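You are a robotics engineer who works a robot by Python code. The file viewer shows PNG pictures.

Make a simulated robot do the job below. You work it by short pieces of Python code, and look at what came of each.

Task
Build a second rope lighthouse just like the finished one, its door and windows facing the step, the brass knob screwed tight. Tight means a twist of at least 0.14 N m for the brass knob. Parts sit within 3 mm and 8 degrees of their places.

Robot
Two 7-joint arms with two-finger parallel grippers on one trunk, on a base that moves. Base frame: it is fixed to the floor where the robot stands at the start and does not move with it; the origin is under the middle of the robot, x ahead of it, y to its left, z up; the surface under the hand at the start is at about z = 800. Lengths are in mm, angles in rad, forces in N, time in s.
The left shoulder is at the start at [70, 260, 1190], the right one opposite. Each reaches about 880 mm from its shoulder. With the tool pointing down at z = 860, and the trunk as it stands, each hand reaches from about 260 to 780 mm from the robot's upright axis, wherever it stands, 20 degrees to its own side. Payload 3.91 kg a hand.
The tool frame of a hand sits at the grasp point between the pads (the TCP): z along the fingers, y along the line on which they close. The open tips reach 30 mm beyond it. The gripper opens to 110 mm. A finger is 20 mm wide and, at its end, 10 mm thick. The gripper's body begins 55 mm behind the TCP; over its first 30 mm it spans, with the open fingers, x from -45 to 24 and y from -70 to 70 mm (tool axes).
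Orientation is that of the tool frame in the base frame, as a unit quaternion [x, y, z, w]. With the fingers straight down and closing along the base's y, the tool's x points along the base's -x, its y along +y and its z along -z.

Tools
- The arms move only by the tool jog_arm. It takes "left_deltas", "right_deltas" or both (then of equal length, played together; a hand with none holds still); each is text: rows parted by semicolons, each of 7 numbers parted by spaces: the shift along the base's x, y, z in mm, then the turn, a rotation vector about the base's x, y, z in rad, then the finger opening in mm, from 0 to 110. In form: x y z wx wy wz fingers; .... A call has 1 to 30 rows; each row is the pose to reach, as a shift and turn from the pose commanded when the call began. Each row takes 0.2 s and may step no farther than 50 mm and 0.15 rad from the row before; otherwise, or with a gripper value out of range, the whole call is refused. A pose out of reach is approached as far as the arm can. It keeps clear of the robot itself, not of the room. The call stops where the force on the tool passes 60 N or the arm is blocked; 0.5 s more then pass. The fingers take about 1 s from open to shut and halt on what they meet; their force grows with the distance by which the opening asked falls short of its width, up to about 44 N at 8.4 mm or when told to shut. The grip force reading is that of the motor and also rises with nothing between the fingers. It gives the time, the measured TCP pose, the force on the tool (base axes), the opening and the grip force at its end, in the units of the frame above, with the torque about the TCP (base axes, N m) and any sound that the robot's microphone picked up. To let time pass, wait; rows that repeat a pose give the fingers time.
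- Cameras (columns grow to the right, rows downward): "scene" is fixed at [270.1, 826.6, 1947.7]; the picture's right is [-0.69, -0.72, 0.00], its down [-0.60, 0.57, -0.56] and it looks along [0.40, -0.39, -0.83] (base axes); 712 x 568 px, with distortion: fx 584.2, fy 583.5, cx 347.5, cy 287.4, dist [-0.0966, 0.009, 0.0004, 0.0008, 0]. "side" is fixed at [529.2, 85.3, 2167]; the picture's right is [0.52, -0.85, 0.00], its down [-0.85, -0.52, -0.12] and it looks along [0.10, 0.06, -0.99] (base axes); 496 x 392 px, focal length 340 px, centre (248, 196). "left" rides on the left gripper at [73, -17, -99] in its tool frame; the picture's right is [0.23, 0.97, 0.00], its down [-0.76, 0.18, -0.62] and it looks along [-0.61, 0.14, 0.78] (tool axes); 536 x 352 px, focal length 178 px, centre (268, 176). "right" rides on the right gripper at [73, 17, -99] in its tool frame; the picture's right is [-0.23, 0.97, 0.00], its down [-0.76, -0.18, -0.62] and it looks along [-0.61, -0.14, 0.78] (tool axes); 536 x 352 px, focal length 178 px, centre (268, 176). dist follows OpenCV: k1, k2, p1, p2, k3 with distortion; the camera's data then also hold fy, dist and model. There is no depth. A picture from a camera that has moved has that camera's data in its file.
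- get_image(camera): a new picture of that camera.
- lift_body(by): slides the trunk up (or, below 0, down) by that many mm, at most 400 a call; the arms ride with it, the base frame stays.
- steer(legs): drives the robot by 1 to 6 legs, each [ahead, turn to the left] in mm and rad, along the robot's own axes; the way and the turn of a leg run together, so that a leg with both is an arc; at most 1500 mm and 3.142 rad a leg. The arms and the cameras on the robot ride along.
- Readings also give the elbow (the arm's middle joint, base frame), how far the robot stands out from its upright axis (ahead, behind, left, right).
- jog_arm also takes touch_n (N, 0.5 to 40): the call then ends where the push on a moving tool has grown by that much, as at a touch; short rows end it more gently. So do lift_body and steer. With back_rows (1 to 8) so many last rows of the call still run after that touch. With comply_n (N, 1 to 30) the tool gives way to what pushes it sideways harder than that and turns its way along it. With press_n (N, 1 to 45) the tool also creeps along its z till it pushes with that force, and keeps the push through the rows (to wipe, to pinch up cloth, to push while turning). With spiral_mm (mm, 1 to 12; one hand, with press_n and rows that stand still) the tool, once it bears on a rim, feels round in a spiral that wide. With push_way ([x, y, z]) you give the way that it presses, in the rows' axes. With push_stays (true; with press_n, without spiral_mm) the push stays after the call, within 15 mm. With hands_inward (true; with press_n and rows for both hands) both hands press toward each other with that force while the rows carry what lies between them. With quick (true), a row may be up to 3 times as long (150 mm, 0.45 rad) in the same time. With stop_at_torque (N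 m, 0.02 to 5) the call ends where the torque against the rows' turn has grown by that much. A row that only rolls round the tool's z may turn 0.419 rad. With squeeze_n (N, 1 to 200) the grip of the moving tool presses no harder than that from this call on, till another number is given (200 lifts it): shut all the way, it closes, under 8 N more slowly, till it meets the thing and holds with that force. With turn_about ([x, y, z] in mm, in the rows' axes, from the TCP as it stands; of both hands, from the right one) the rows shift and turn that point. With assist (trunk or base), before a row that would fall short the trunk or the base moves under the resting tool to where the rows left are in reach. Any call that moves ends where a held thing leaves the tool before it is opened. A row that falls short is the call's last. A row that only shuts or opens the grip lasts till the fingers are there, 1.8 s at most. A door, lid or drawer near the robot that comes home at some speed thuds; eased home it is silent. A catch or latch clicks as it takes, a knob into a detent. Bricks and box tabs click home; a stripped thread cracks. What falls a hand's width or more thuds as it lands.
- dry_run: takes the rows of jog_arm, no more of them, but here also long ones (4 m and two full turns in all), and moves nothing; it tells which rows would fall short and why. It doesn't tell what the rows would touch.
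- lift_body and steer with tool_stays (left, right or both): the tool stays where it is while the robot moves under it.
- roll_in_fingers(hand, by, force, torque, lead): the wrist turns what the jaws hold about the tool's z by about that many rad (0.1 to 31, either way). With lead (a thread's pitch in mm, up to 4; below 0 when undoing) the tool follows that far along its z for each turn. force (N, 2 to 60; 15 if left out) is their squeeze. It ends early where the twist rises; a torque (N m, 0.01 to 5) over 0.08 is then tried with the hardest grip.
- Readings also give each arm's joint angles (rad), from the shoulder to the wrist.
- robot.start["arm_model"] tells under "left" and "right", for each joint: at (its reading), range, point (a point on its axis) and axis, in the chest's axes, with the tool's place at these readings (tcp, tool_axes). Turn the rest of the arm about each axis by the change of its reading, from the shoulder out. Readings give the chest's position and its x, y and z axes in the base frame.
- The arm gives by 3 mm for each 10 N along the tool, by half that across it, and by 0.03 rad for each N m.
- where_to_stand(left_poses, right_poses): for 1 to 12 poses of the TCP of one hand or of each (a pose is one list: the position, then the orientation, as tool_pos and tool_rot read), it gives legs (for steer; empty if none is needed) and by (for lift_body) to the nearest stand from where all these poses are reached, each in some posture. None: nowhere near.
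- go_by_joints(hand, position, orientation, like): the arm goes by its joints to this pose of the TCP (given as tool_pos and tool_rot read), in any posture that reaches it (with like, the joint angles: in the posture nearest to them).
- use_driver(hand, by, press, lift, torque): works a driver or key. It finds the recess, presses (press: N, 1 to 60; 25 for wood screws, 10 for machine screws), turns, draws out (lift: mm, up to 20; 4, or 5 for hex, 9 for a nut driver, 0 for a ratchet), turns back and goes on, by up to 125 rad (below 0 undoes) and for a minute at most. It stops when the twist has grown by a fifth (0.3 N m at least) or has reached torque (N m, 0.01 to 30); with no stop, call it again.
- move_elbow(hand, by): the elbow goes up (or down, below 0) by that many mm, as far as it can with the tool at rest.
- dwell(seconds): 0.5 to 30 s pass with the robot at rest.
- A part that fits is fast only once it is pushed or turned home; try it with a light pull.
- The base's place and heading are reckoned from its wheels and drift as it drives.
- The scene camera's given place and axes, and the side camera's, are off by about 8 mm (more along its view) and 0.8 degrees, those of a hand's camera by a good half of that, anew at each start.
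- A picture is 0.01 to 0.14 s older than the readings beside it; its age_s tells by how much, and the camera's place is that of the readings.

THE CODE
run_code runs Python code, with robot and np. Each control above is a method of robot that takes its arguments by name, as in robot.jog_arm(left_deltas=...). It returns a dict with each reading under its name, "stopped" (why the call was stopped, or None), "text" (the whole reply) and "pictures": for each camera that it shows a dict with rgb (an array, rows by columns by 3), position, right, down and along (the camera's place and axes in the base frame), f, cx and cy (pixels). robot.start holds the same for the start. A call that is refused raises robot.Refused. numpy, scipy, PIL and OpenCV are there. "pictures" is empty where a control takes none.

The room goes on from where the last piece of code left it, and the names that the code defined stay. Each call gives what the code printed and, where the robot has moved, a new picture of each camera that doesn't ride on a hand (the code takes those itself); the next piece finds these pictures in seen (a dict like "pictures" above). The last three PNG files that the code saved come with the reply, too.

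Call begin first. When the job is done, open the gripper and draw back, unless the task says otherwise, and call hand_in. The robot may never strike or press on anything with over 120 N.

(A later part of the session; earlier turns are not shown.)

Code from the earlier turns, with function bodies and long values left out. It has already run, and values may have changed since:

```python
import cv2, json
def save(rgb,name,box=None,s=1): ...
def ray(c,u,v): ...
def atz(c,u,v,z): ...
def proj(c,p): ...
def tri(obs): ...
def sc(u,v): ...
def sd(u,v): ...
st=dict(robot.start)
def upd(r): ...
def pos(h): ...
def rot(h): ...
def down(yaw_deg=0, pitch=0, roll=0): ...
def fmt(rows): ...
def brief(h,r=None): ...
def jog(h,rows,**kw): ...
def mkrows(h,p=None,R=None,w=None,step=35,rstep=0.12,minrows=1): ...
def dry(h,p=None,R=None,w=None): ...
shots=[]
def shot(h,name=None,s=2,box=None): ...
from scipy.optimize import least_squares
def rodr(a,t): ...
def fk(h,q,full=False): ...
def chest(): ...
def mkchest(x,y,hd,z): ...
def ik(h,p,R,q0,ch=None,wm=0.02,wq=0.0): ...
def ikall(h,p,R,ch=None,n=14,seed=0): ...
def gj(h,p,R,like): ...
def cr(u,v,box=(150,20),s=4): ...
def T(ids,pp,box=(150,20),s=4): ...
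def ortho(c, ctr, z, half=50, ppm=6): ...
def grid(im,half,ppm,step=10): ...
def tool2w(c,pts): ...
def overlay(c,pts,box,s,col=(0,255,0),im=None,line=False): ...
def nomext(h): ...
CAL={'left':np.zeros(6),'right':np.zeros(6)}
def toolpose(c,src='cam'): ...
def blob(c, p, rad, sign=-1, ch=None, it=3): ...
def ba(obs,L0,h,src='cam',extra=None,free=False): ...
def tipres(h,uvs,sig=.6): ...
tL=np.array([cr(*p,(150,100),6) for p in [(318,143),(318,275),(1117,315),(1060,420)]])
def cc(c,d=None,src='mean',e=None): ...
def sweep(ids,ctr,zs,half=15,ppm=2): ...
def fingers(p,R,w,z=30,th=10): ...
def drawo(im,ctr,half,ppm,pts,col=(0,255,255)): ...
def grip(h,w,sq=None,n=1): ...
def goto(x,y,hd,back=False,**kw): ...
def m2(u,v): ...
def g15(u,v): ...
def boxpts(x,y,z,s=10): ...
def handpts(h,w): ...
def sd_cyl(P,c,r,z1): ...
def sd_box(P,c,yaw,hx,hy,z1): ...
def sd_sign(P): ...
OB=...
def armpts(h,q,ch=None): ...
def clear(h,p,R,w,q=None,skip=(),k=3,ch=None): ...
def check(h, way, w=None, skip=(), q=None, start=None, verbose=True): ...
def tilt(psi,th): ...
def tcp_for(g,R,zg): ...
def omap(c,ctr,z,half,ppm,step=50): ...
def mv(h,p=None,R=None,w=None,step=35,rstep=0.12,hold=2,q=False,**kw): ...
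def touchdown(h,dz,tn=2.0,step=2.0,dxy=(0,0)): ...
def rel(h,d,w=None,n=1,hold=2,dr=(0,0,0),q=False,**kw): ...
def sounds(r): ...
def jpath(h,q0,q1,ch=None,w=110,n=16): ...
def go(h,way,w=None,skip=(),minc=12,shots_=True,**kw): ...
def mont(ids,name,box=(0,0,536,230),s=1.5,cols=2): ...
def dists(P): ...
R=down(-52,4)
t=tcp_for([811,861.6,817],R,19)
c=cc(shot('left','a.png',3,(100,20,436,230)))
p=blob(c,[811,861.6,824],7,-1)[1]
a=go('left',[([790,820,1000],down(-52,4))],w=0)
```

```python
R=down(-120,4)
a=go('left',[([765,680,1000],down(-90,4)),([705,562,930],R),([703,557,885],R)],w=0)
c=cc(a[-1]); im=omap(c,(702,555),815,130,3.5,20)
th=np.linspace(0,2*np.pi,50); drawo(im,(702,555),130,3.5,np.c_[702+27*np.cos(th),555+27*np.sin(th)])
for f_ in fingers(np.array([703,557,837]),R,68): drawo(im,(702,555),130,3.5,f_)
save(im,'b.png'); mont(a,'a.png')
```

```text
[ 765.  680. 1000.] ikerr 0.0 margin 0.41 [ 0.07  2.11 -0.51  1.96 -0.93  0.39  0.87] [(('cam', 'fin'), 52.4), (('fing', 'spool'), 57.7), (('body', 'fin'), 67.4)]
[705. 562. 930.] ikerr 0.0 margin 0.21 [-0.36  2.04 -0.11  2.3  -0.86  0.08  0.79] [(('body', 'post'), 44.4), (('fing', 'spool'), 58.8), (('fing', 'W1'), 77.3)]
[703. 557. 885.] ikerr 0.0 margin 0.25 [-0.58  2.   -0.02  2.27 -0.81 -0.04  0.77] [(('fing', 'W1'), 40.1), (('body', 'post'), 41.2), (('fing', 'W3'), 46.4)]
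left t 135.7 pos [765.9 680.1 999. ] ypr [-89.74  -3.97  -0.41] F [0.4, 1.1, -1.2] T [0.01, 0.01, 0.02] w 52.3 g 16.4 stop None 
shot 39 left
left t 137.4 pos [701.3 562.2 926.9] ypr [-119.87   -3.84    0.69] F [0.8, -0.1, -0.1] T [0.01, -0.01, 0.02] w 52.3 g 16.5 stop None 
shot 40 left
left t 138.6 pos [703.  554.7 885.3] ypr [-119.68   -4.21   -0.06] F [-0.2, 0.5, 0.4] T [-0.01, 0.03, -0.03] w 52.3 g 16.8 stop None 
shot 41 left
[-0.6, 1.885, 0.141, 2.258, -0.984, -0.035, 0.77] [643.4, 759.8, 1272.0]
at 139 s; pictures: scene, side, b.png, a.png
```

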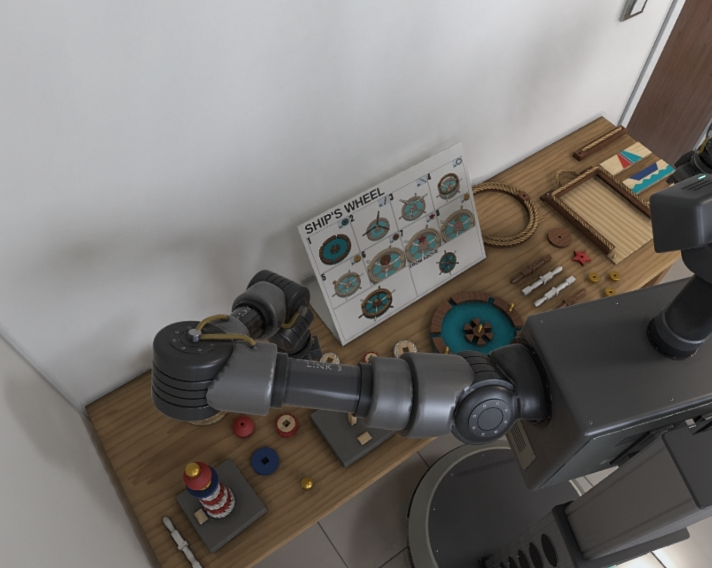

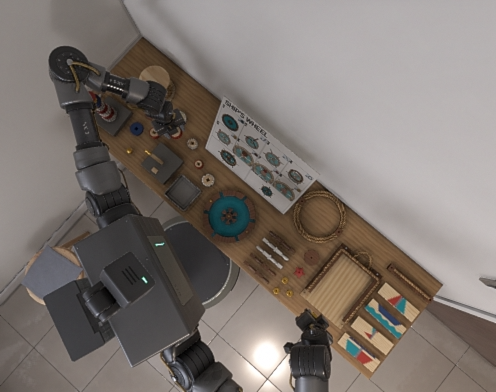

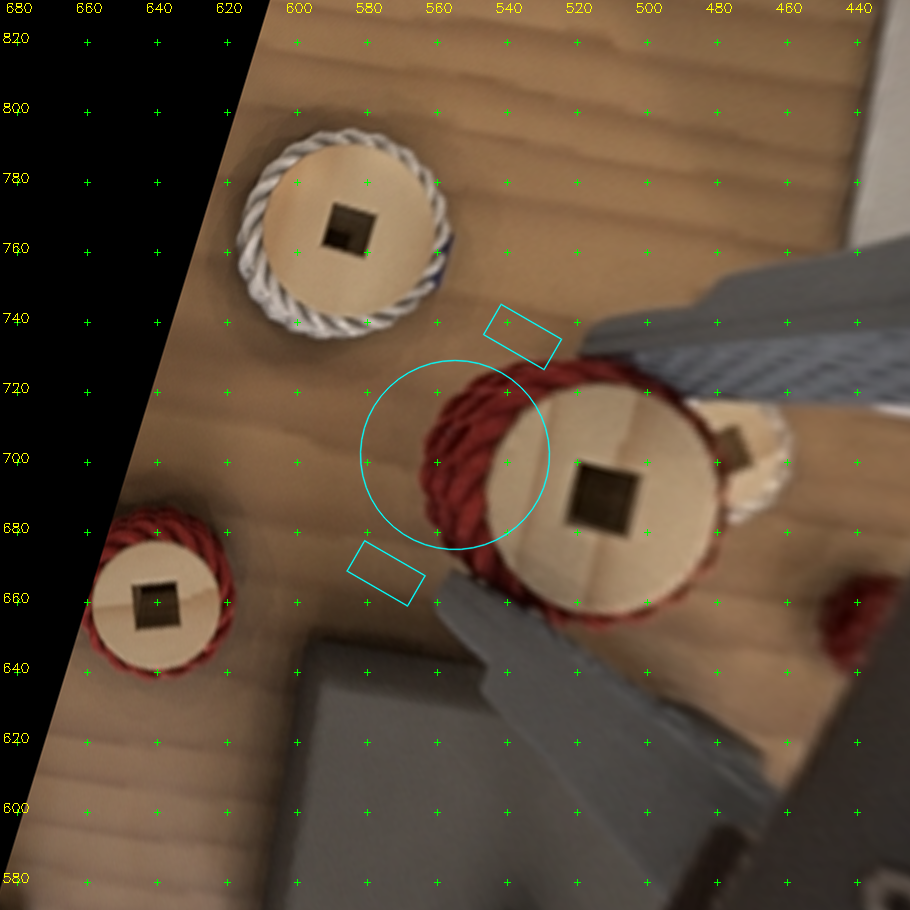

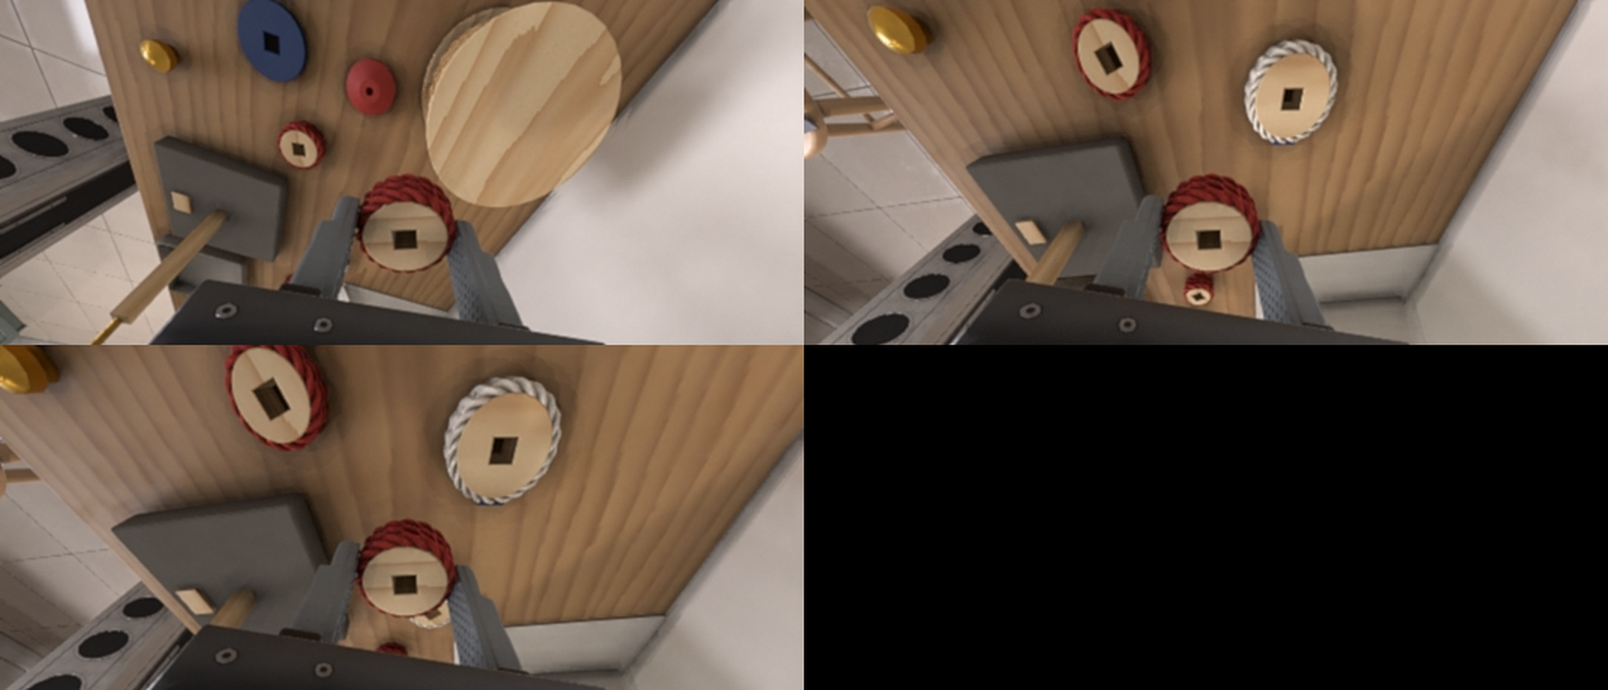

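```python
def setdown(h,maxd=12,tn=2.5):
    r=touchdown(h,maxd,tn,1.0)
    for k in range(4):
        r=rel(h,[0,0,-.7],hold=3)
        if r[h+'_mean force'][2]>1.2: return True
    return False
mv('left',[702,555,846],R,step=15)
ok=setdown('left',14)
if ok:
    rel('left',[0,0,0.5],w=67,hold=3)
    mv('left',pos('left')+[0,0,60],step=20)
    OB['R1']=('c',[701,554],27,826)
    rel('left',[0,0,0],w=110,hold=3)
    a=go('left',[([715,570,920],down(-150)),([720,560,915],down(-190)),([715,540,910],down(-240)),([720,550,915],down(-285)),([720,550,900],down(-200,20)),([700,590,910],down(-120,20))])
    mont(a,'a.png'); surv=a
```

```text
left t 140.1 pos [703.5 556.  846.3] ypr [-120.35   -4.25   -0.19] F [0.0, 0.7, -0.3] T [-0.03, -0.02, 0.0] w 52.3 g 16.8 stop None 
left t 143.2 pos [703.7 556.8 836.9] ypr [-120.45   -4.15   -0.13] F [-0.6, -0.4, -0.3] T [0.04, 0.01, -0.03] w 52.3 g 15.8 stop stopped in row 13 (left hand): the force on the tool changed by as much as was asked; the commanded pose now lies on the row's line, as far along as the tool got 
left [703.7 556.8 836.9] F [-0.1, -0.5, 0.4] mean [0.45, -0.22, 0.61] T [0.01, -0.02, -0.02] w 52.3 stop None []
left [703.6 556.7 836.8] F [-0.4, -0.1, 2.7] mean [-0.06, 0.19, 3.09] T [0.03, -0.06, 0.01] w 52.3 stop None []
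left [703.6 556.7 836.6] F [0.2, -0.2, -0.2] mean [0.19, -0.13, 0.13] T [0.01, -0.02, 0.01] w 67.4 stop None []
left t 147.5 pos [702.1 556.6 897. ] ypr [-120.35   -3.99   -0.18] F [0.1, -0.5, 0.1] T [0.0, -0.03, -0.02] w 67.4 g 0.0 stop None 
left [702.1 556.5 897.3] F [0.1, -0.3, 0.9] mean [0.16, -0.09, -0.08] T [-0.01, 0.0, 0.02] w 109.9 stop None []
[715. 570. 920.] ikerr 0.0 margin 0.23 [-0.43  2.01 -0.03  2.28 -0.95  0.01  0.27] [(('fing', 'R2'), 52.2), (('body', 'post'), 58.1), (('fing', 'plate'), 58.1)]
[720. 560. 915.] ikerr 0.0 margin 0.24 [-0.51  2.05  0.01  2.27 -0.89  0.   -0.41] [(('fing', 'W3'), 59.0), (('fing', 'W1'), 59.3), (('fing', 'R1'), 62.1)]
[715. 540. 910.] ikerr 0.0 margin 0.22 [-0.61  2.09  0.09  2.29 -0.87 -0.03 -1.21] [(('cam', 'sign'), 45.1), (('body', 'post'), 49.9), (('fing', 'W1'), 54.0)]
[720. 550. 915.] ikerr 0.0 margin 0.23 [-0.55  2.07  0.05  2.27 -0.88 -0.   -2.03] [(('cam', 'sign'), 49.6), (('fing', 'W1'), 55.7), (('fing', 'R1'), 57.9)]
[720. 550. 900.] ikerr 0.0 margin 0.26 [-0.85  2.22  0.21  2.03 -0.94  0.38 -0.61] [(('cam', 'sign'), 28.4), (('fing', 'W1'), 42.4), (('fing', 'W3'), 42.4)]
[700. 590. 910.] ikerr 0.0 margin 0.37 [-0.06  1.93 -0.5   2.11 -0.75  0.35  0.49] [(('fing', 'W3'), 44.1), (('cam', 'spool'), 45.6), (('fing', 'R2'), 47.5)]
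left t 150.4 pos [717.2 569.7 918.7] ypr [-150.09    0.2    -0.3 ] F [0.1, -0.5, 0.4] T [0.02, 0.04, 0.01] w 109.9 g 0.1 stop None 
shot 42 left
left t 152.1 pos [718.9 560.1 915.3] ypr [170.02   0.01   0.11] F [0.0, 0.5, 0.3] T [0.0, 0.0, -0.02] w 109.9 g 0.1 stop None 
shot 43 left
left t 154.2 pos [715.1 538.6 909.3] ypr [119.84  -0.34   0.33] F [-0.1, -0.8, 0.9] T [0.0, -0.01, -0.02] w 109.9 g 0.2 stop None 
shot 44 left
left t 156.1 pos [721.4 551.  914.7] ypr [75.3   0.39 -0.13] F [0.8, 0.4, 0.5] T [0.02, -0.01, -0.02] w 109.9 g 0.0 stop None 
shot 45 left
left t 159.2 pos [719.2 551.3 900.8] ypr [159.9  -20.27  -0.15] F [0.1, -0.4, -0.3] T [0.01, -0.02, 0.05] w 109.9 g 0.1 stop None 
shot 46 left
left t 162.2 pos [700.9 590.1 911. ] ypr [-119.78  -20.07   -0.06] F [0.5, 0.0, -1.1] T [0.01, -0.01, -0.05] w 109.9 g 0.0 stop None 
shot 47 left
[0.152, 1.813, -0.552, 2.11, -0.956, 0.326, 0.475] [580.1, 808.0, 1268.1]
at 162 s; pictures: scene, side, a.png
```

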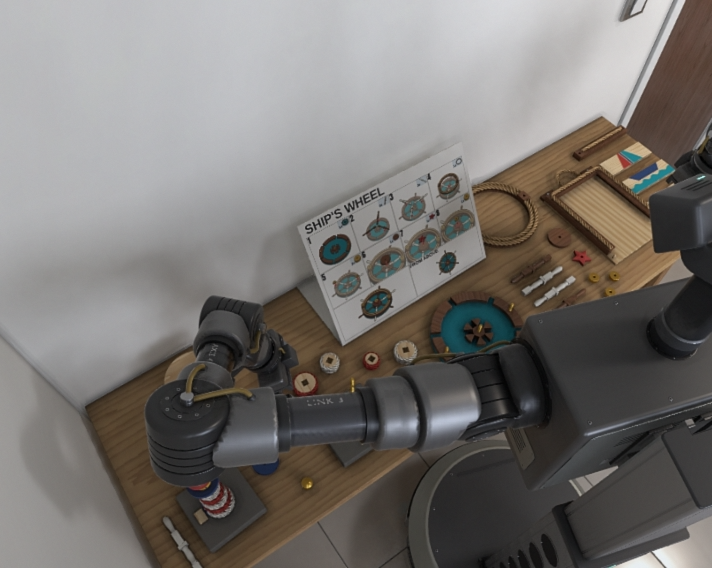

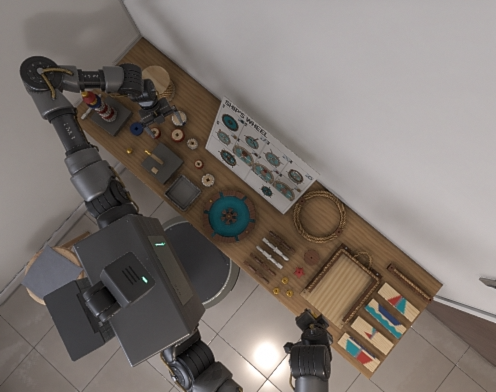

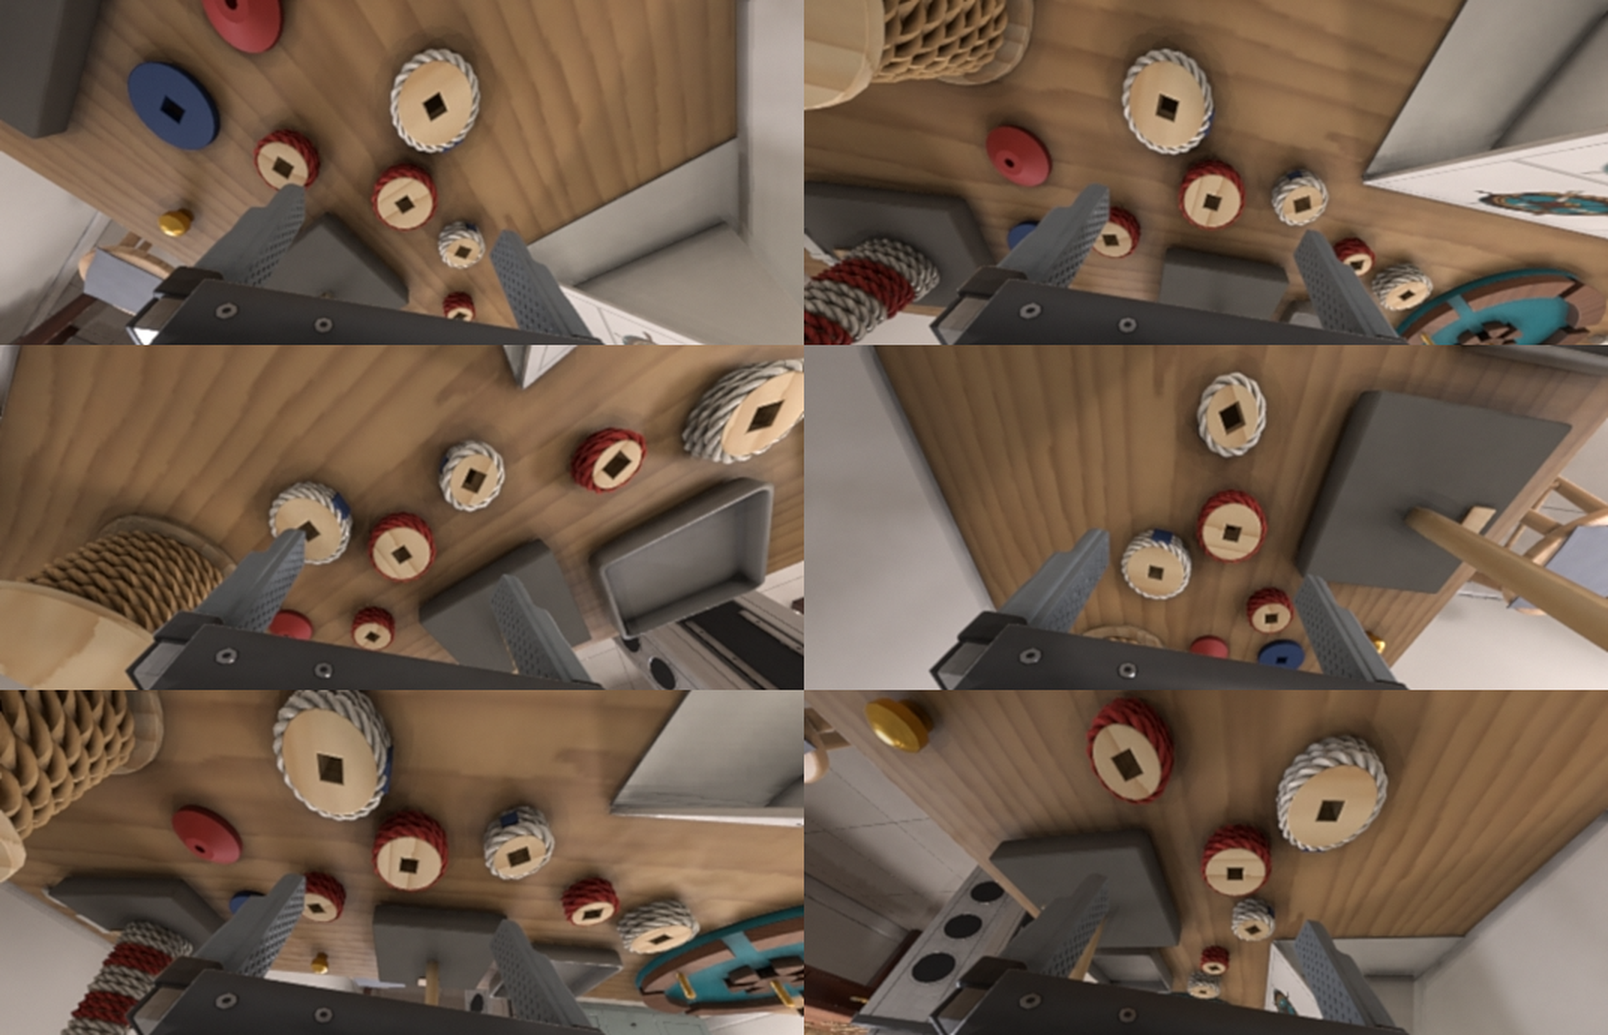

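```python
from scipy.ndimage import map_coordinates
def samp(c,P,g): 
    uv=proj(c,P.reshape(-1,3)); return map_coordinates(g,[uv[:,1],uv[:,0]],order=3,mode='nearest').reshape(P.shape[:-1])
def sqfit(c,p,yaw=None,size=12.6,ch=None,B=None):
    # square hole on plane through p spanned by B (3x2); returns centre, yaw(deg), size, rms
    B=np.array([[1,0],[0,1],[0,0]],float) if B is None else B
    g=np.asarray(c['rgb'],float); g=g.mean(2) if ch is None else g[...,ch]
    p=np.array(p,float); ts=np.linspace(-.32,.32,9); ns=np.linspace(-2.6,2.6,27)
    def edges(p,yaw,size):
        out=[]
        for k in range(4):
            a=np.radians(yaw+90*k); n=np.array([np.cos(a),np.sin(a)]); t=np.array([-n[1],n[0]])
            Q=(size/2+ns)[None,:,None]*n+(ts*size)[:,None,None]*t
            out.append((Q,samp(c,p+Q@B.T,g)))
        return out
    if yaw is None:
        sc_=[(sum((v[:,17:22].mean(1)-v[:,5:10].mean(1)).sum() for Q,v in edges(p,y,size)),y) for y in range(-45,45,5)]; yaw=max(sc_)[1]
    for it in range(4):
        pts=[]
        for k,(Q,v) in enumerate(edges(p,yaw,size)):
            for i in range(len(ts)):
                d=np.clip(np.gradient(v[i]),0,None); d=np.clip(d-.45*d.max(),0,None)
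                if d.sum()>0: pts.append((k,*(Q[i]*d[:,None]).sum(0)/d.sum()))
        pts=np.array(pts)
        def f(x):
            a=np.radians(x[2]+90*pts[:,0]); return (pts[:,1]-x[0])*np.cos(a)+(pts[:,2]-x[1])*np.sin(a)-x[3]/2
        s=least_squares(f,[0,0,yaw,size],loss='soft_l1',f_scale=.2); p=p+B@s.x[:2]; yaw,size=s.x[2:]
    return p,yaw,size,np.sqrt((s.fun**2).mean())
L0={'W1':[764,588,824],'R1':[703,556,824],'W3':[704,485,824],'R2':[663,642,824],'R3':[645,416,824],'W2':[610,346,824],'blue':[639,721,808]}
vis={'W1':[39,40,41,42,43,45,46,47],'R1':[42,43,44,45,46,47],'W3':[42,43,44,45,46,47],'R2':[38,39,40,41,42,44,45,47],'R3':[44,46,47,43],'W2':[43,44,46],'blue':[38,39,42,45,35,34]}
vis['W1'].remove(39)
obs=[];tiles=[]
for n,l in vis.items():
    row=[]
    for i in l:
        c=cc(i); ch=2 if n=='blue' else None
        p=blob(c,L0[n],7,-1,ch)[1]; p,y,s,e=sqfit(c,p,ch=ch)
        if e<.35: obs.append((i,n,proj(c,p)))
        print(n,i,p,'%.1f %.2f %.2f'%(y,s,e))
d,L,r=ba(obs,{k:np.array(v,float) for k,v in L0.items()},'left','mean',extra=tipres('left',tL),free=True); print(tipres('left',tL,1)(d)); print(L)
d2,L2,r=ba(obs,{k:np.array(v,float) for k,v in L0.items()},'left','mean',free=True); print(L2)
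for src in('cam','tool','mean'): ba(obs,L,'left',src)
obsL2=obs
```

```text
W1 40 [764.68 588.58 824.  ] -16.3 11.88 0.12
W1 41 [764.1  587.91 824.  ] -16.6 12.00 0.08
W1 42 [765.28 588.17 824.  ] -16.6 11.59 0.08
W1 43 [764.98 588.67 824.  ] -15.9 11.86 0.06
W1 45 [766.73 587.35 824.  ] -16.9 11.45 0.10
W1 46 [765.12 588.69 824.  ] -16.9 12.06 0.08
W1 47 [765.47 587.48 824.  ] -16.5 11.96 0.06
R1 42 [703.05 556.2  824.  ] -13.9 11.44 0.05
R1 43 [702.75 556.4  824.  ] -13.8 11.58 0.08
R1 44 [703.41 554.87 824.  ] -14.1 11.52 0.07
R1 45 [704.75 555.45 824.  ] -13.4 11.58 0.12
R1 46 [703.07 556.67 824.  ] -14.0 11.47 0.14
R1 47 [702.72 555.46 824.  ] -13.4 11.34 0.08
W3 42 [704.9  486.14 824.  ] 22.2 11.47 0.07
W3 43 [704.48 486.06 824.  ] 22.7 11.86 0.11
W3 44 [704.85 485.02 824.  ] 23.0 11.86 0.11
W3 45 [706.36 485.37 824.  ] 22.7 11.83 0.11
W3 46 [704.71 486.46 824.  ] 23.4 11.72 0.09
W3 47 [704.5  484.87 824.  ] 22.7 11.09 0.15
R2 38 [663.19 643.51 824.  ] 5.5 11.35 0.23
R2 39 [662.93 642.79 824.  ] 6.4 11.49 0.18
R2 40 [662.71 641.34 824.  ] 5.7 11.91 0.11
R2 41 [662.65 640.02 824.  ] 5.4 12.02 0.10
R2 42 [663.66 640.82 824.  ] 5.6 11.77 0.09
R2 44 [664.41 639.24 824.  ] 5.6 11.04 0.14
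R2 45 [665.57 639.9  824.  ] 4.5 11.32 0.13
R2 47 [663.36 640.41 824.  ] 5.3 12.07 0.07
R3 44 [647.09 419.08 824.  ] 12.1 11.79 0.10
R3 46 [646.93 420.26 824.  ] 10.1 11.38 0.34
R3 47 [646.57 419.22 824.  ] 11.1 10.95 0.34
R3 43 [646.86 419.   824.  ] 14.1 10.18 0.83
W2 43 [610.83 352.73 824.  ] -31.7 10.87 0.25
W2 44 [611.36 352.61 824.  ] -32.0 12.00 0.07
W2 46 [611.29 353.62 824.  ] -33.0 11.05 0.31
blue 38 [639.11 720.08 808.  ] -2.4 11.86 0.15
blue 39 [638.64 719.61 808.  ] -2.5 11.96 0.08
blue 42 [639.19 717.8  808.  ] -2.6 11.99 0.15
blue 45 [641.4  717.83 808.  ] -3.2 10.60 0.31
blue 35 [640.63 721.83 808.  ] -2.9 11.97 0.18
blue 34 [639.65 721.58 808.  ] -2.6 11.97 0.21
mean d [ 1.26 -0.9  -2.46  0.23 -0.54  0.18] sd [0.51 0.45 0.6  0.2  0.23 0.18] rms px 0.09893310831933559 med 0.06659239533124861
[ 0.32  0.22  0.29  0.6  -1.14 -0.4  -1.46  0.32]
{'W1': array([765.67, 588.42, 822.99]), 'R1': array([702.71, 555.8 , 822.77]), 'W3': array([704.55, 484.78, 822.81]), 'R2': array([662.55, 641.39, 822.51]), 'R3': array([646.01, 417.76, 822.61]), 'W2': array([610.69, 350.87, 823.16]), 'blue': array([638.21, 719.36, 806.93])}
mean d [ 2.52 -1.35 -4.06 -0.01 -0.7   0.04] sd [0.67 0.64 1.44 0.24 0.24 0.19] rms px 0.08555209947813244 med 0.05232841621662487
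{'W1': array([766.39, 588.62, 823.01]), 'R1': array([702.92, 555.6 , 822.89]), 'W3': array([704.9 , 483.95, 823.06]), 'R2': array([662.41, 641.93, 822.85]), 'R3': array([646.03, 416.27, 823.05]), 'W2': array([610.68, 348.93, 823.9 ]), 'blue': array([638.04, 720.03, 807.73])}
cam d [ 2.52 -1.15 -2.87 -0.07 -0.72  0.07] sd [0.51 0.48 0.63 0.2  0.21 0.12] rms px 0.4091999385722142 med 0.25909737461834226
tool d [ 3.82 -1.79 -4.25 -0.29 -1.36  0.24] sd [0.48 0.47 0.65 0.2  0.2  0.12] rms px 0.5856623208859467 med 0.2587964686417976
mean d [ 3.27 -1.46 -3.51 -0.18 -1.12  0.19] sd [0.45 0.46 0.59 0.19 0.19 0.11] rms px 0.4022188225759131 med 0.24832659008620794
at 162 s; pictures: none, as the robot has not moved
```

```python
CAL['left']=(d+d2)/2
for n in L: 
    OB[n]=('c',list(L[n][:2]),)+OB[n][2:]
go('left',[([720,620,1000],down(-120,0))],shots_=False)
r=upd(robot.lift_body(by=200)); brief('left'); print(st['left_joint angles'],st['left_elbow'],st['chest position'])
q=np.array(st['left_joint angles'])
for q0 in ([1.0,1.3,-1.4,2.0,-1.2,0,.5],[1.6,1.2,-2,2.0,-1.2,0,.5],[.5,1.5,-1,2.0,-1.2,0,.5]):
    q1,e,m,el=ik('left',[720,620,1130],down(-120),np.array(q0),wq=.05); print(q1,e,m,el); jpath('left',q,q1)
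```

```text
[ 720.  620. 1000.] ikerr 0.0 margin 0.27 [ 0.01  2.13 -0.34  2.25 -0.98  0.25  0.64] [(('body', 'post'), 76.7), (('fing', 'W1'), 83.1), (('fing', 'R2'), 83.2)]
left t 163.5 pos [717.3 618.5 999.1] ypr [-120.25    0.1     0.06] F [0.3, -1.0, -0.5] T [0.03, 0.03, -0.01] w 109.9 g 0.0 stop None 
[0.094, 2.019, -0.274, 2.255, -1.157, 0.239, 0.635] [567.6, 784.1, 1349.1]
left t 166.6 pos [ 716.5  620.2 1199.4] ypr [-120.25    0.1     0.06] F [-0.8, 1.0, 0.7] T [-0.03, -0.03, -0.02] w 109.9 g 0.0 stop None 
[0.091, 2.023, -0.274, 2.253, -1.154, 0.241, 0.635] [568.1, 782.4, 1548.8] [195.9, 299.8, 1389.9]
[ 0.46  1.66 -0.52  2.2  -1.47  0.03  0.58] 2.246477550798413 2.220446049250313e-16 [ 583.57  813.97 1418.2 ]
dev 11 zmin 1130 [(('arm', 'lwall'), 102.5), (('fing', 'post'), 137.8), (('body', 'bwall'), 140.7)]
[ 0.57  1.66 -0.62  2.2  -1.47  0.03  0.57] 3.913717042451992 2.220446049250313e-16 [ 581.17  815.62 1416.1 ]
dev 14 zmin 1129 [(('arm', 'lwall'), 100.7), (('fing', 'post'), 137.5), (('fing', 'bwall'), 141.1)]
[ 0.38  1.66 -0.45  2.2  -1.47  0.03  0.58] 1.026322350457173 4.440892098500626e-16 [ 585.37  812.72 1419.65]
dev 9 zmin 1130 [(('arm', 'lwall'), 103.8), (('fing', 'post'), 138.0), (('body', 'bwall'), 140.1)]
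at 167 s; pictures: scene, side
```

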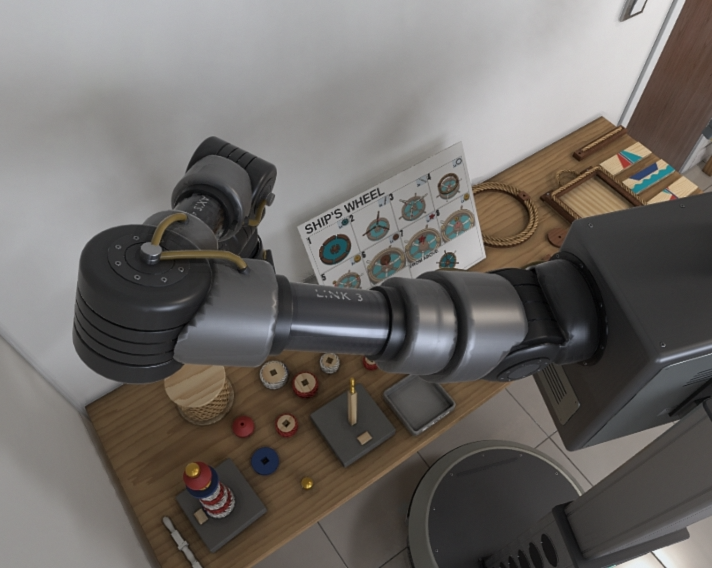

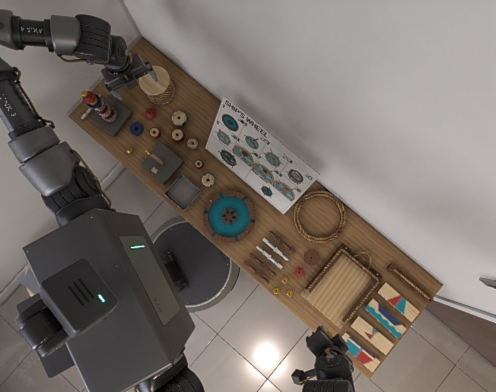

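```python
cands=[]
for p,R in [([760,520,1200],tilt(-29,50)),([740,560,1150],tilt(-29,40)),([740,500,1150],tilt(-29,30)),([730,420,1180],down(-200))]:
    for q0 in ([.8,1.1,-1.2,2.1,-.3,-1,-1.],[1.5,1,-1.8,2.1,-.8,-.3,-1.]):
        q1,e,m,el=ik('left',p,R,np.array(q0),wq=.03); print(p,q1,round(e,1),round(m,2),el); jpath('left',q,q1); cands.append((p,R,q1))
```

```text
[760, 520, 1200] [ 0.51  1.93 -0.99  2.51 -0.22 -0.59 -1.25] 3.1 0.0 [ 528.91  827.53 1493.44]
dev 27 zmin 1175 [(('arm', 'lwall'), 98.4), (('fing', 'bwall'), 106.2), (('cam', 'bwall'), 123.5)]
[760, 520, 1200] [ 0.89  1.86 -1.2   2.51 -0.45 -0.57 -1.19] 4.1 0.0 [ 516.26  842.92 1450.37]
dev 23 zmin 1179 [(('arm', 'lwall'), 85.1), (('fing', 'bwall'), 105.6), (('cam', 'bwall'), 129.3)]
[740, 560, 1150] [ 0.78  1.91 -1.26  2.46 -0.43 -0.5  -1.25] 0.1 0.05 [ 510.55  842.1  1465.46]
dev 16 zmin 1150 [(('arm', 'lwall'), 86.8), (('cam', 'bwall'), 136.2), (('fing', 'bwall'), 136.9)]
[740, 560, 1150] [ 1.49  1.88 -1.69  2.47 -0.79 -0.47 -1.19] 0.1 0.04 [ 490.47  856.61 1393.3 ]
dev 37 zmin 1150 [(('arm', 'lwall'), 75.7), (('fing', 'bwall'), 136.9), (('body', 'post'), 143.3)]
[740, 500, 1150] [ 1.1   1.53 -1.1   2.51 -1.27 -0.43 -0.66] 1.7 0.0 [ 606.55  799.78 1384.13]
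dev 41 zmin 1142 [(('arm', 'lwall'), 96.1), (('cam', 'bwall'), 122.0), (('fing', 'bwall'), 129.5)]
[740, 500, 1150] [ 1.67  1.54 -1.69  2.51 -1.25 -0.43 -0.66] 1.3 0.0 [ 607.18  799.38 1390.94]
dev 53 zmin 1133 [(('arm', 'lwall'), 89.6), (('cam', 'bwall'), 122.7), (('fing', 'bwall'), 129.7)]
[730, 420, 1180] [ 1.95  1.02 -1.87  2.25 -1.47  0.17 -0.19] 0.2 0.0 [ 718.52  655.58 1464.9 ]
dev 82 zmin 1117 [(('cam', 'bwall'), 58.3), (('fing', 'post'), 74.1), (('arm', 'lwall'), 97.4)]
[730, 420, 1180] [ 2.04  1.   -2.    2.25 -1.39  0.17 -0.19] 0.1 0.08 [ 715.22  653.6  1481.89]
dev 88 zmin 1114 [(('cam', 'bwall'), 58.3), (('fing', 'post'), 68.6), (('arm', 'lwall'), 96.9)]
at 167 s; pictures: none, as the robot has not moved
```

```python
p,R=[715,420,1220],down(-200)
q1,e,m,el=ik('left',p,R,np.array([2.1,1,-2.1,2.25,-1.3,.2,-.2]),wq=.03); print(q1,e,m); jpath('left',q,q1)
gj('left',p,R,q1); print(st['left_elbow'])
```

```text
[ 2.25  0.96 -2.13  2.32 -1.34  0.29 -0.13] 0.033573333709418986 0.12919714187922038
dev 100 zmin 1130 [(('cam', 'bwall'), 73.1), (('fing', 'post'), 74.4), (('arm', 'lwall'), 96.1)]
left t 171.3 pos [ 714.1  420.9 1220.3] ypr [159.96   0.02   0.11] F [0.1, -0.3, -0.7] T [0.03, -0.01, 0.01] w 109.9 g 0.1 stop None 
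[2.33, 0.934, -2.253, 2.318, -1.251, 0.286, -0.131]
[691.3, 653.1, 1543.9]
at 171 s; pictures: scene, side
```

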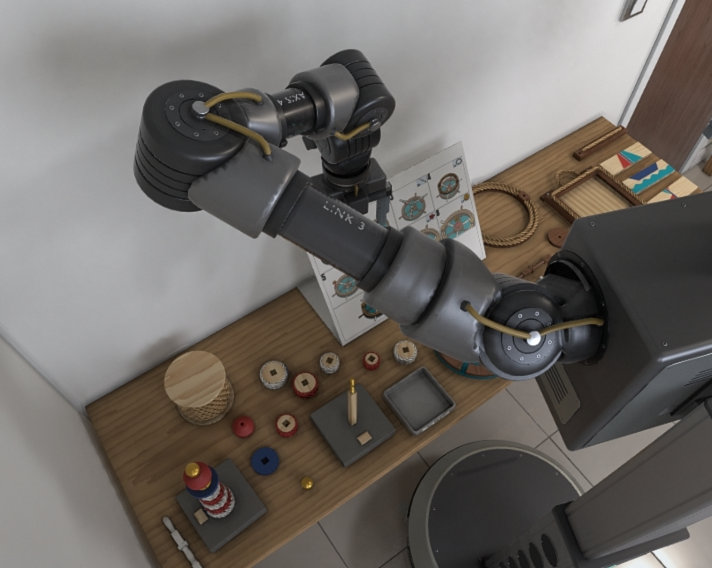

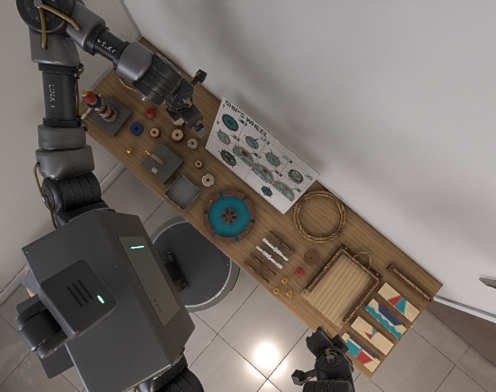

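```python
r=goto(80,230,0,back=True)
r=upd(robot.lift_body(by=-120)); brief('left'); brief('right'); print(st['chest position'])
c=shot('left','a.png')
```

```text
[[0, 1.057453437109979], [-136.27450238397498, 0], [0, -0.5454534371099786]]
None [78.9, 229.0, -0.012] [77.6, 229.3, 1391.5]
left t 177.3 pos [ 477.6  583.7 1220. ] ypr [-171.51   -0.13    0.22] F [1.0, 0.4, 0.0] T [0.02, -0.02, -0.01] w 109.9 g 0.0 stop None 
right t 177.3 pos [ 497.7 -132.3 1259. ] ypr [ 13.48 -10.08   0.2 ] F [0.9, -0.7, 0.2] T [-0.03, -0.01, -0.02] w 30.0 g 12.2 stop None 
left t 179.3 pos [ 476.7  584.9 1100.5] ypr [-171.51   -0.02    0.23] F [0.9, 0.2, 0.5] T [0.01, 0.0, -0.05] w 109.9 g 0.1 stop None 
right t 179.3 pos [ 498.  -131.5 1138.9] ypr [ 13.48 -10.08   0.2 ] F [-0.1, 0.2, -0.4] T [0.01, -0.01, 0.01] w 30.0 g 12.2 stop None 
[76.8, 232.0, 1270.2]
shot 48 left
at 179 s; pictures: scene, side, a.png
```

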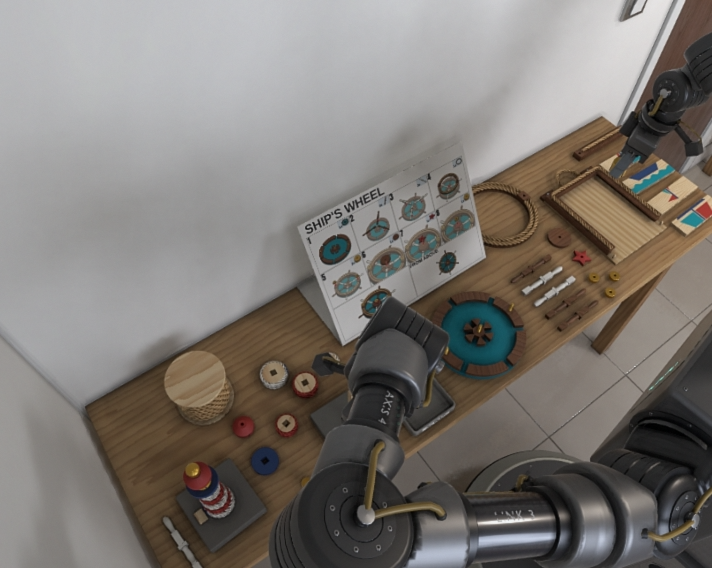

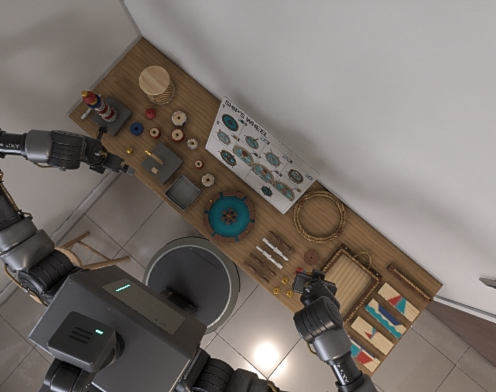

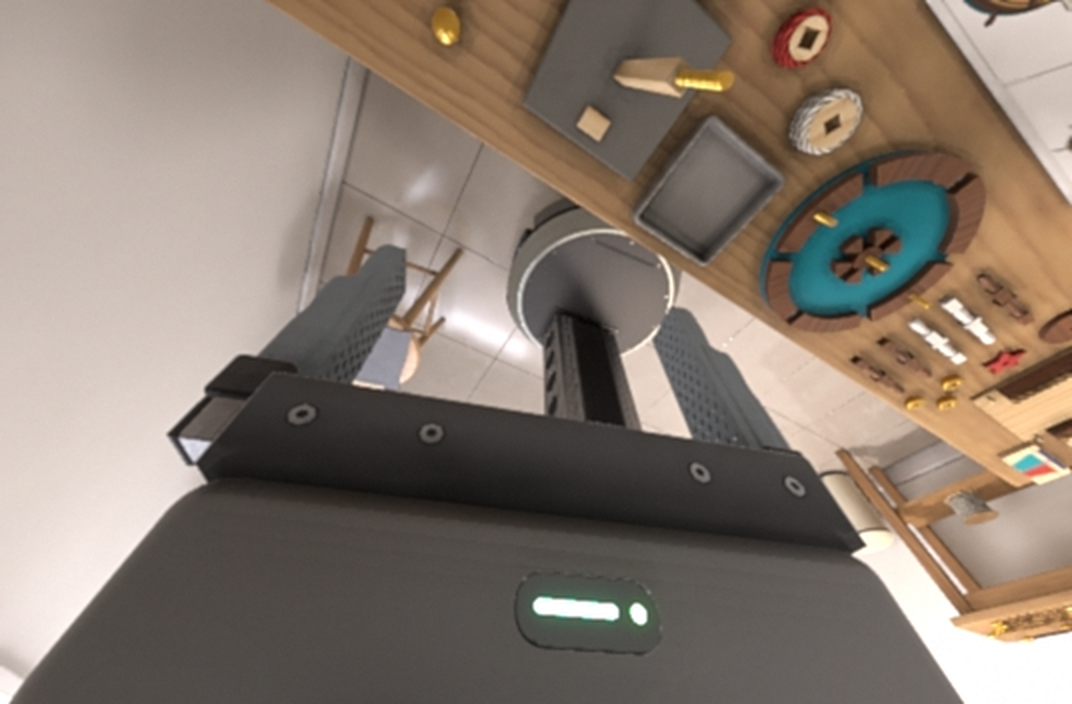

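```python
c=cc(48); print(sqfit(c,blob(c,atz(c,*m2(810,39),823),7)[1])[0],L['R3'],sqfit(c,blob(c,atz(c,*m2(834,123),823),7)[1])[0],L['W2'])
way=[([490,700,1080],down(-100,0)),([510,800,1030],down(-40,20)),([520,850,960],down(-35,35)),([520,830,960],down(-10,45))]
check('left',way)
```

```text
[644.77 416.21 823.  ] [646.01 417.76 822.61] [608.94 348.83 823.  ] [610.69 350.87 823.16]
[ 490.  700. 1080.] ikerr 0.0 margin 0.06 [ 2.35  1.17 -2.34  2.06 -1.41  0.23  0.64] [(('fing', 'post'), 55.5), (('body', 'post'), 120.0), (('fing', 'fin'), 126.3)]
[ 510.  800. 1030.] ikerr 0.0 margin 0.05 [ 1.92  1.52 -1.9   1.74 -1.28  0.18  1.13] [(('fing', 'fin'), 32.3), (('body', 'fin'), 50.6), (('arm', 'lwall'), 104.9)]
[520. 850. 960.] ikerr 0.0 margin 0.44 [ 1.51  1.6  -1.85  1.54 -0.72  0.37  1.02] [(('fing', 'fin'), 33.8), (('wrist', 'lwall'), 41.8), (('body', 'fin'), 42.1)]
[520. 830. 960.] ikerr 0.0 margin 0.67 [ 1.29  1.71 -1.83  1.84 -0.26 -0.03  1.46] [(('fing', 'fin'), 48.3), (('wrist', 'lwall'), 72.3), (('arm', 'lwall'), 73.6)]
at 179 s; pictures: none, as the robot has not moved
```

```python
a=go('left',[([490,700,1090],down(-100,0)),([500,790,1030],down(-45,20)),([515,850,960],down(-35,35)),([510,835,990],down(-15,45))])
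mont(a,'a.png')
save(np.hstack([shots[a[2]]['rgb'][30:230,170:370][::-1,::-1],shots[a[3]]['rgb'][30:230,170:370][::-1,::-1]]),'b.png',None,4)
```

```text
[ 490.  700. 1090.] ikerr 0.0 margin 0.05 [ 2.39  1.16 -2.35  2.06 -1.42  0.26  0.64] [(('fing', 'post'), 57.3), (('body', 'post'), 123.1), (('fing', 'fin'), 127.7)]
[ 500.  790. 1030.] ikerr 0.0 margin 0.04 [ 1.93  1.54 -1.9   1.77 -1.29  0.19  1.07] [(('fing', 'fin'), 40.1), (('body', 'fin'), 55.6), (('arm', 'lwall'), 110.6)]
[515. 850. 960.] ikerr 0.0 margin 0.34 [ 1.44  1.61 -1.79  1.55 -0.71  0.36  1.02] [(('fing', 'fin'), 36.9), (('wrist', 'lwall'), 42.6), (('body', 'fin'), 43.3)]
[510. 835. 990.] ikerr 0.0 margin 0.67 [ 1.41  1.77 -1.81  1.84 -0.41  0.08  1.38] [(('fing', 'fin'), 60.7), (('fing', 'lwall'), 86.5), (('body', 'lwall'), 88.3)]
left t 182.0 pos [ 490.2  700.7 1090. ] ypr [-99.82  -0.31   0.19] F [-0.2, 0.4, -1.3] T [0.0, 0.01, 0.0] w 109.9 g 0.0 stop None 
shot 49 left
left t 184.5 pos [ 501.3  789.3 1029.6] ypr [-45.33 -19.7   -0.26] F [0.4, 0.4, -0.3] T [0.01, 0.03, 0.02] w 109.9 g 0.0 stop None 
shot 50 left
left t 185.8 pos [511.6 849.1 961. ] ypr [-35.01 -35.21   0.25] F [0.1, 0.0, 0.3] T [-0.01, 0.0, -0.01] w 109.9 g 0.0 stop None 
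shot 51 left
left t 187.4 pos [512.1 834.1 989.6] ypr [-14.53 -44.94  -0.33] F [-0.1, -0.2, 0.1] T [0.02, -0.01, 0.01] w 109.9 g 0.0 stop None 
shot 52 left
[1.967, 1.817, -2.201, 1.82, -0.597, 0.052, 1.306] [102.2, 866.0, 1235.0]
at 187 s; pictures: scene, side, a.png, b.png
```

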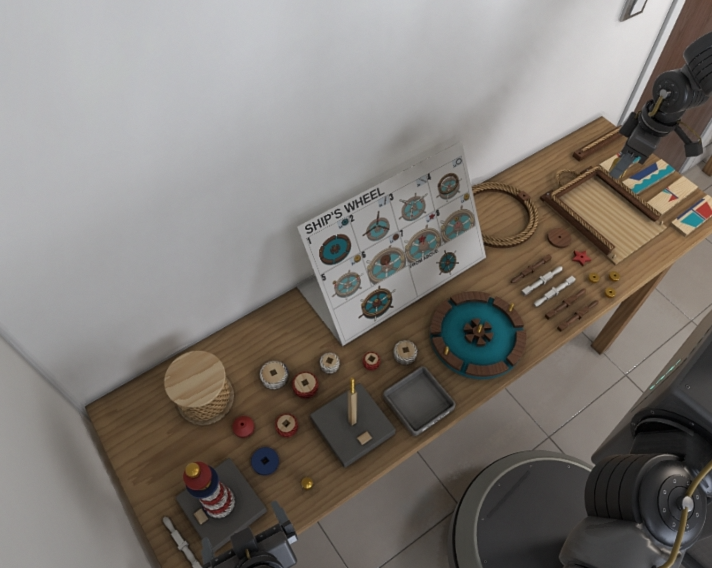

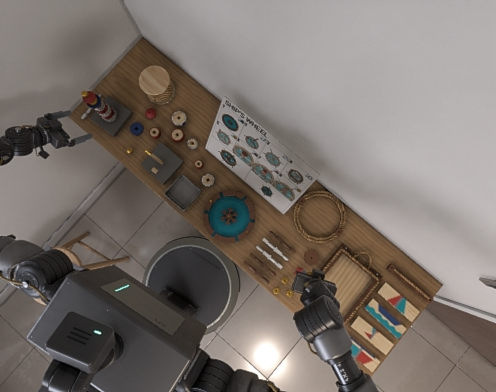

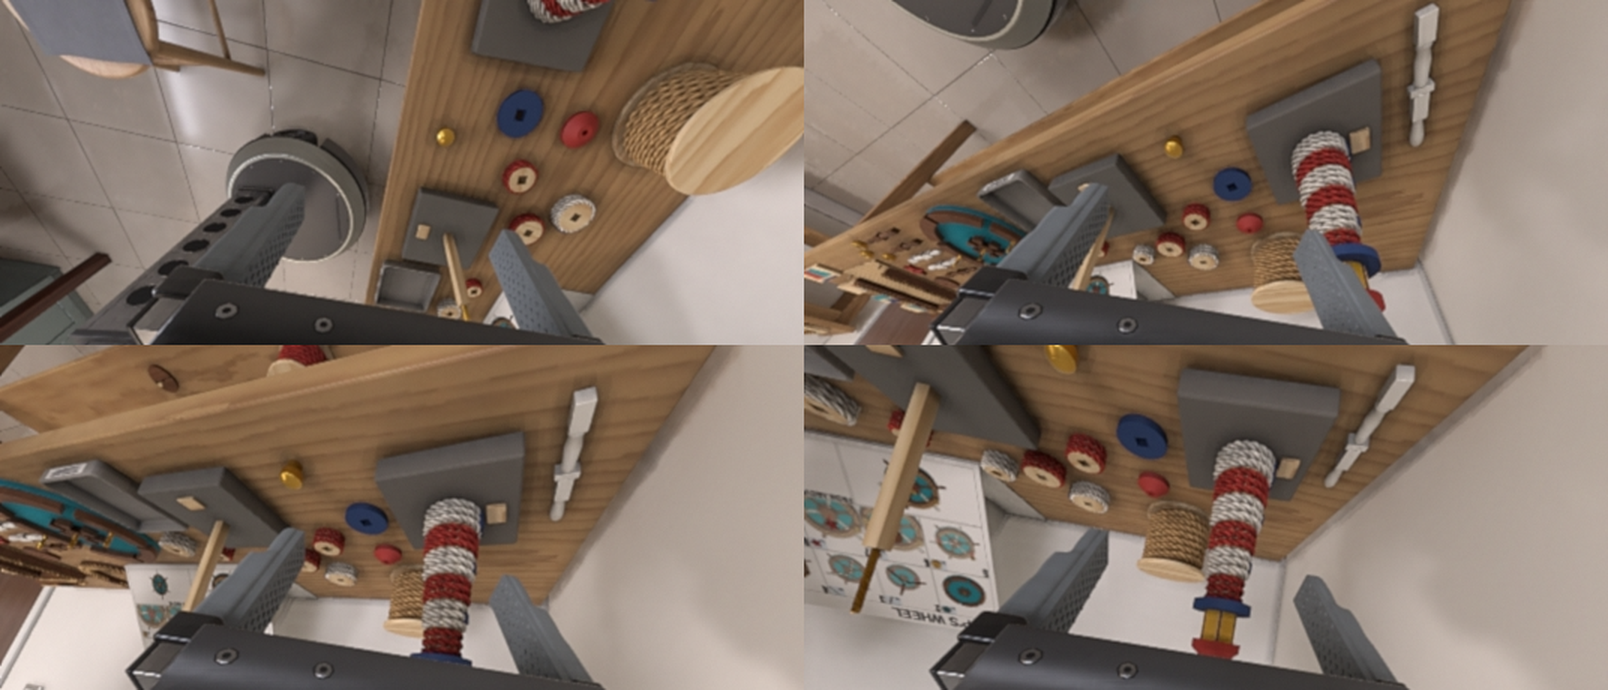

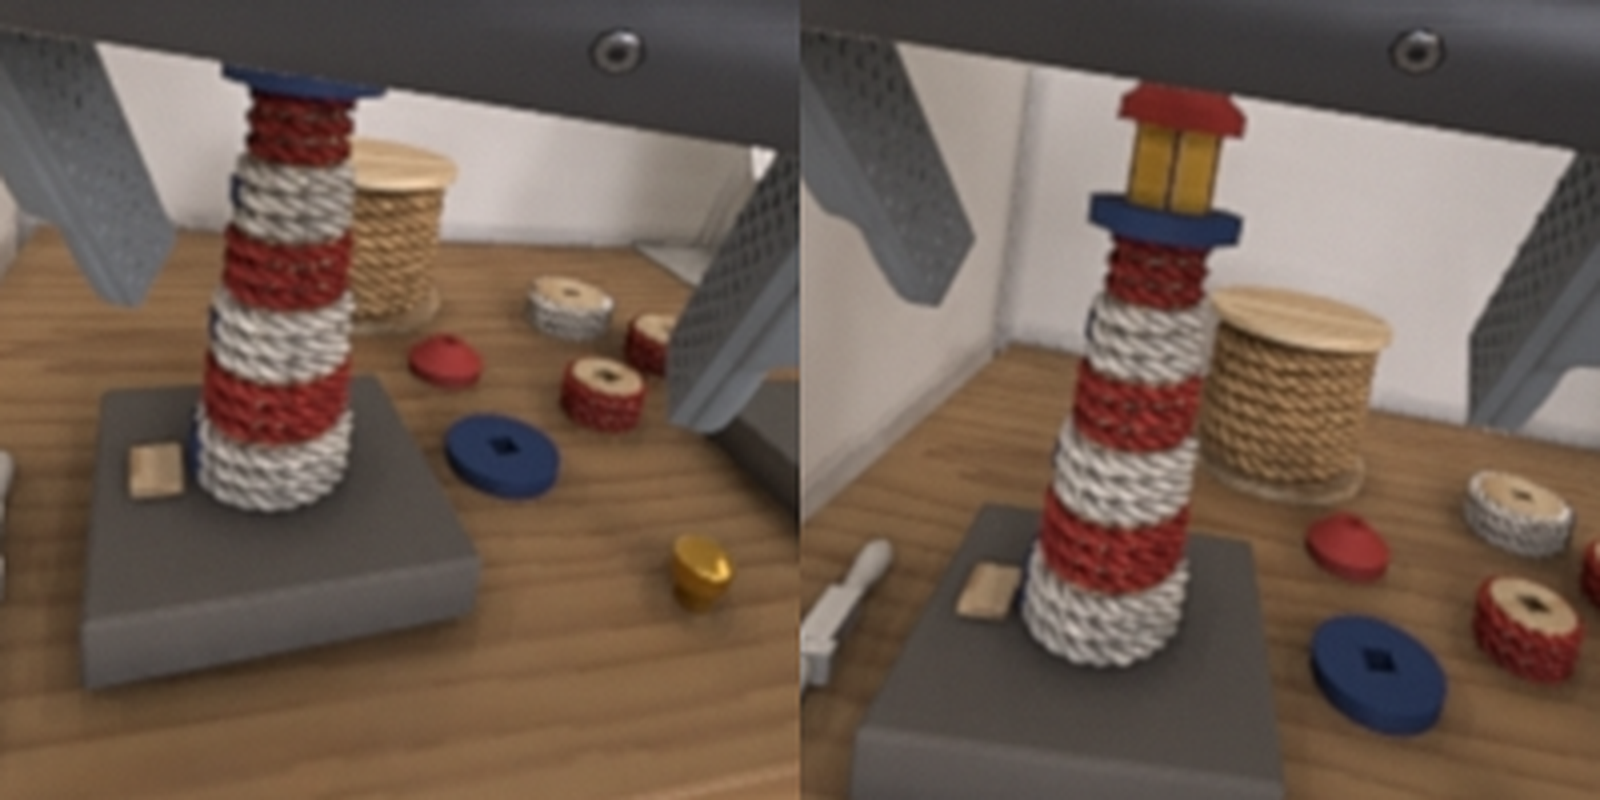

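```python
def vview(c,ax,z0=800,z1=1060,half=45,ppm=3.5,ticks=True):
    d=np.r_[np.array(ax[:2])-c['position'][:2],0]; d/=np.linalg.norm(d); rt=np.cross(d,[0,0,1])
    nu,nv=int(2*half*ppm),int((z1-z0)*ppm); j,i=np.meshgrid(np.arange(nu),np.arange(nv))
    P=np.r_[ax[:2],0]+((j+.5)/ppm-half)[...,None]*rt+(z1-(i+.5)/ppm)[...,None]*np.array([0,0,1])
    uv=proj(c,P.reshape(-1,3)).reshape(nv,nu,2).astype('float32'); im=cv2.remap(np.asarray(c['rgb']),uv[...,0],uv[...,1],cv2.INTER_CUBIC)
    if ticks:
      for z in range(int(np.ceil(z0/10)*10),int(z1),10):
        for u in range(-int(half//10)*10,int(half)+1,10): cv2.drawMarker(im,(int((u+half)*ppm),int((z1-z)*ppm)),(0,255,0),0,3 if u else 7,1)
        if z%20==0: cv2.putText(im,str(z),(0,int((z1-z)*ppm)),0,.4,(255,255,0),1)
    return im
save(np.hstack([vview(cc(51),[630,836]),vview(cc(52),[630,836]),vview(cc(31),[631,837]),vview(cc(52),[572,544]),vview(cc(48),[572,544])]),'a.png')
save(np.hstack([cv2.resize(shots[51]['rgb'][60:110,15:85][::-1,::-1],(700,500),interpolation=cv2.INTER_CUBIC),cv2.resize(shots[51]['rgb'][0:50,90:230][::-1,::-1],(840,500),interpolation=cv2.INTER_CUBIC)]),'b.png')
```

```text
at 187 s; pictures: a.png, b.png
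```

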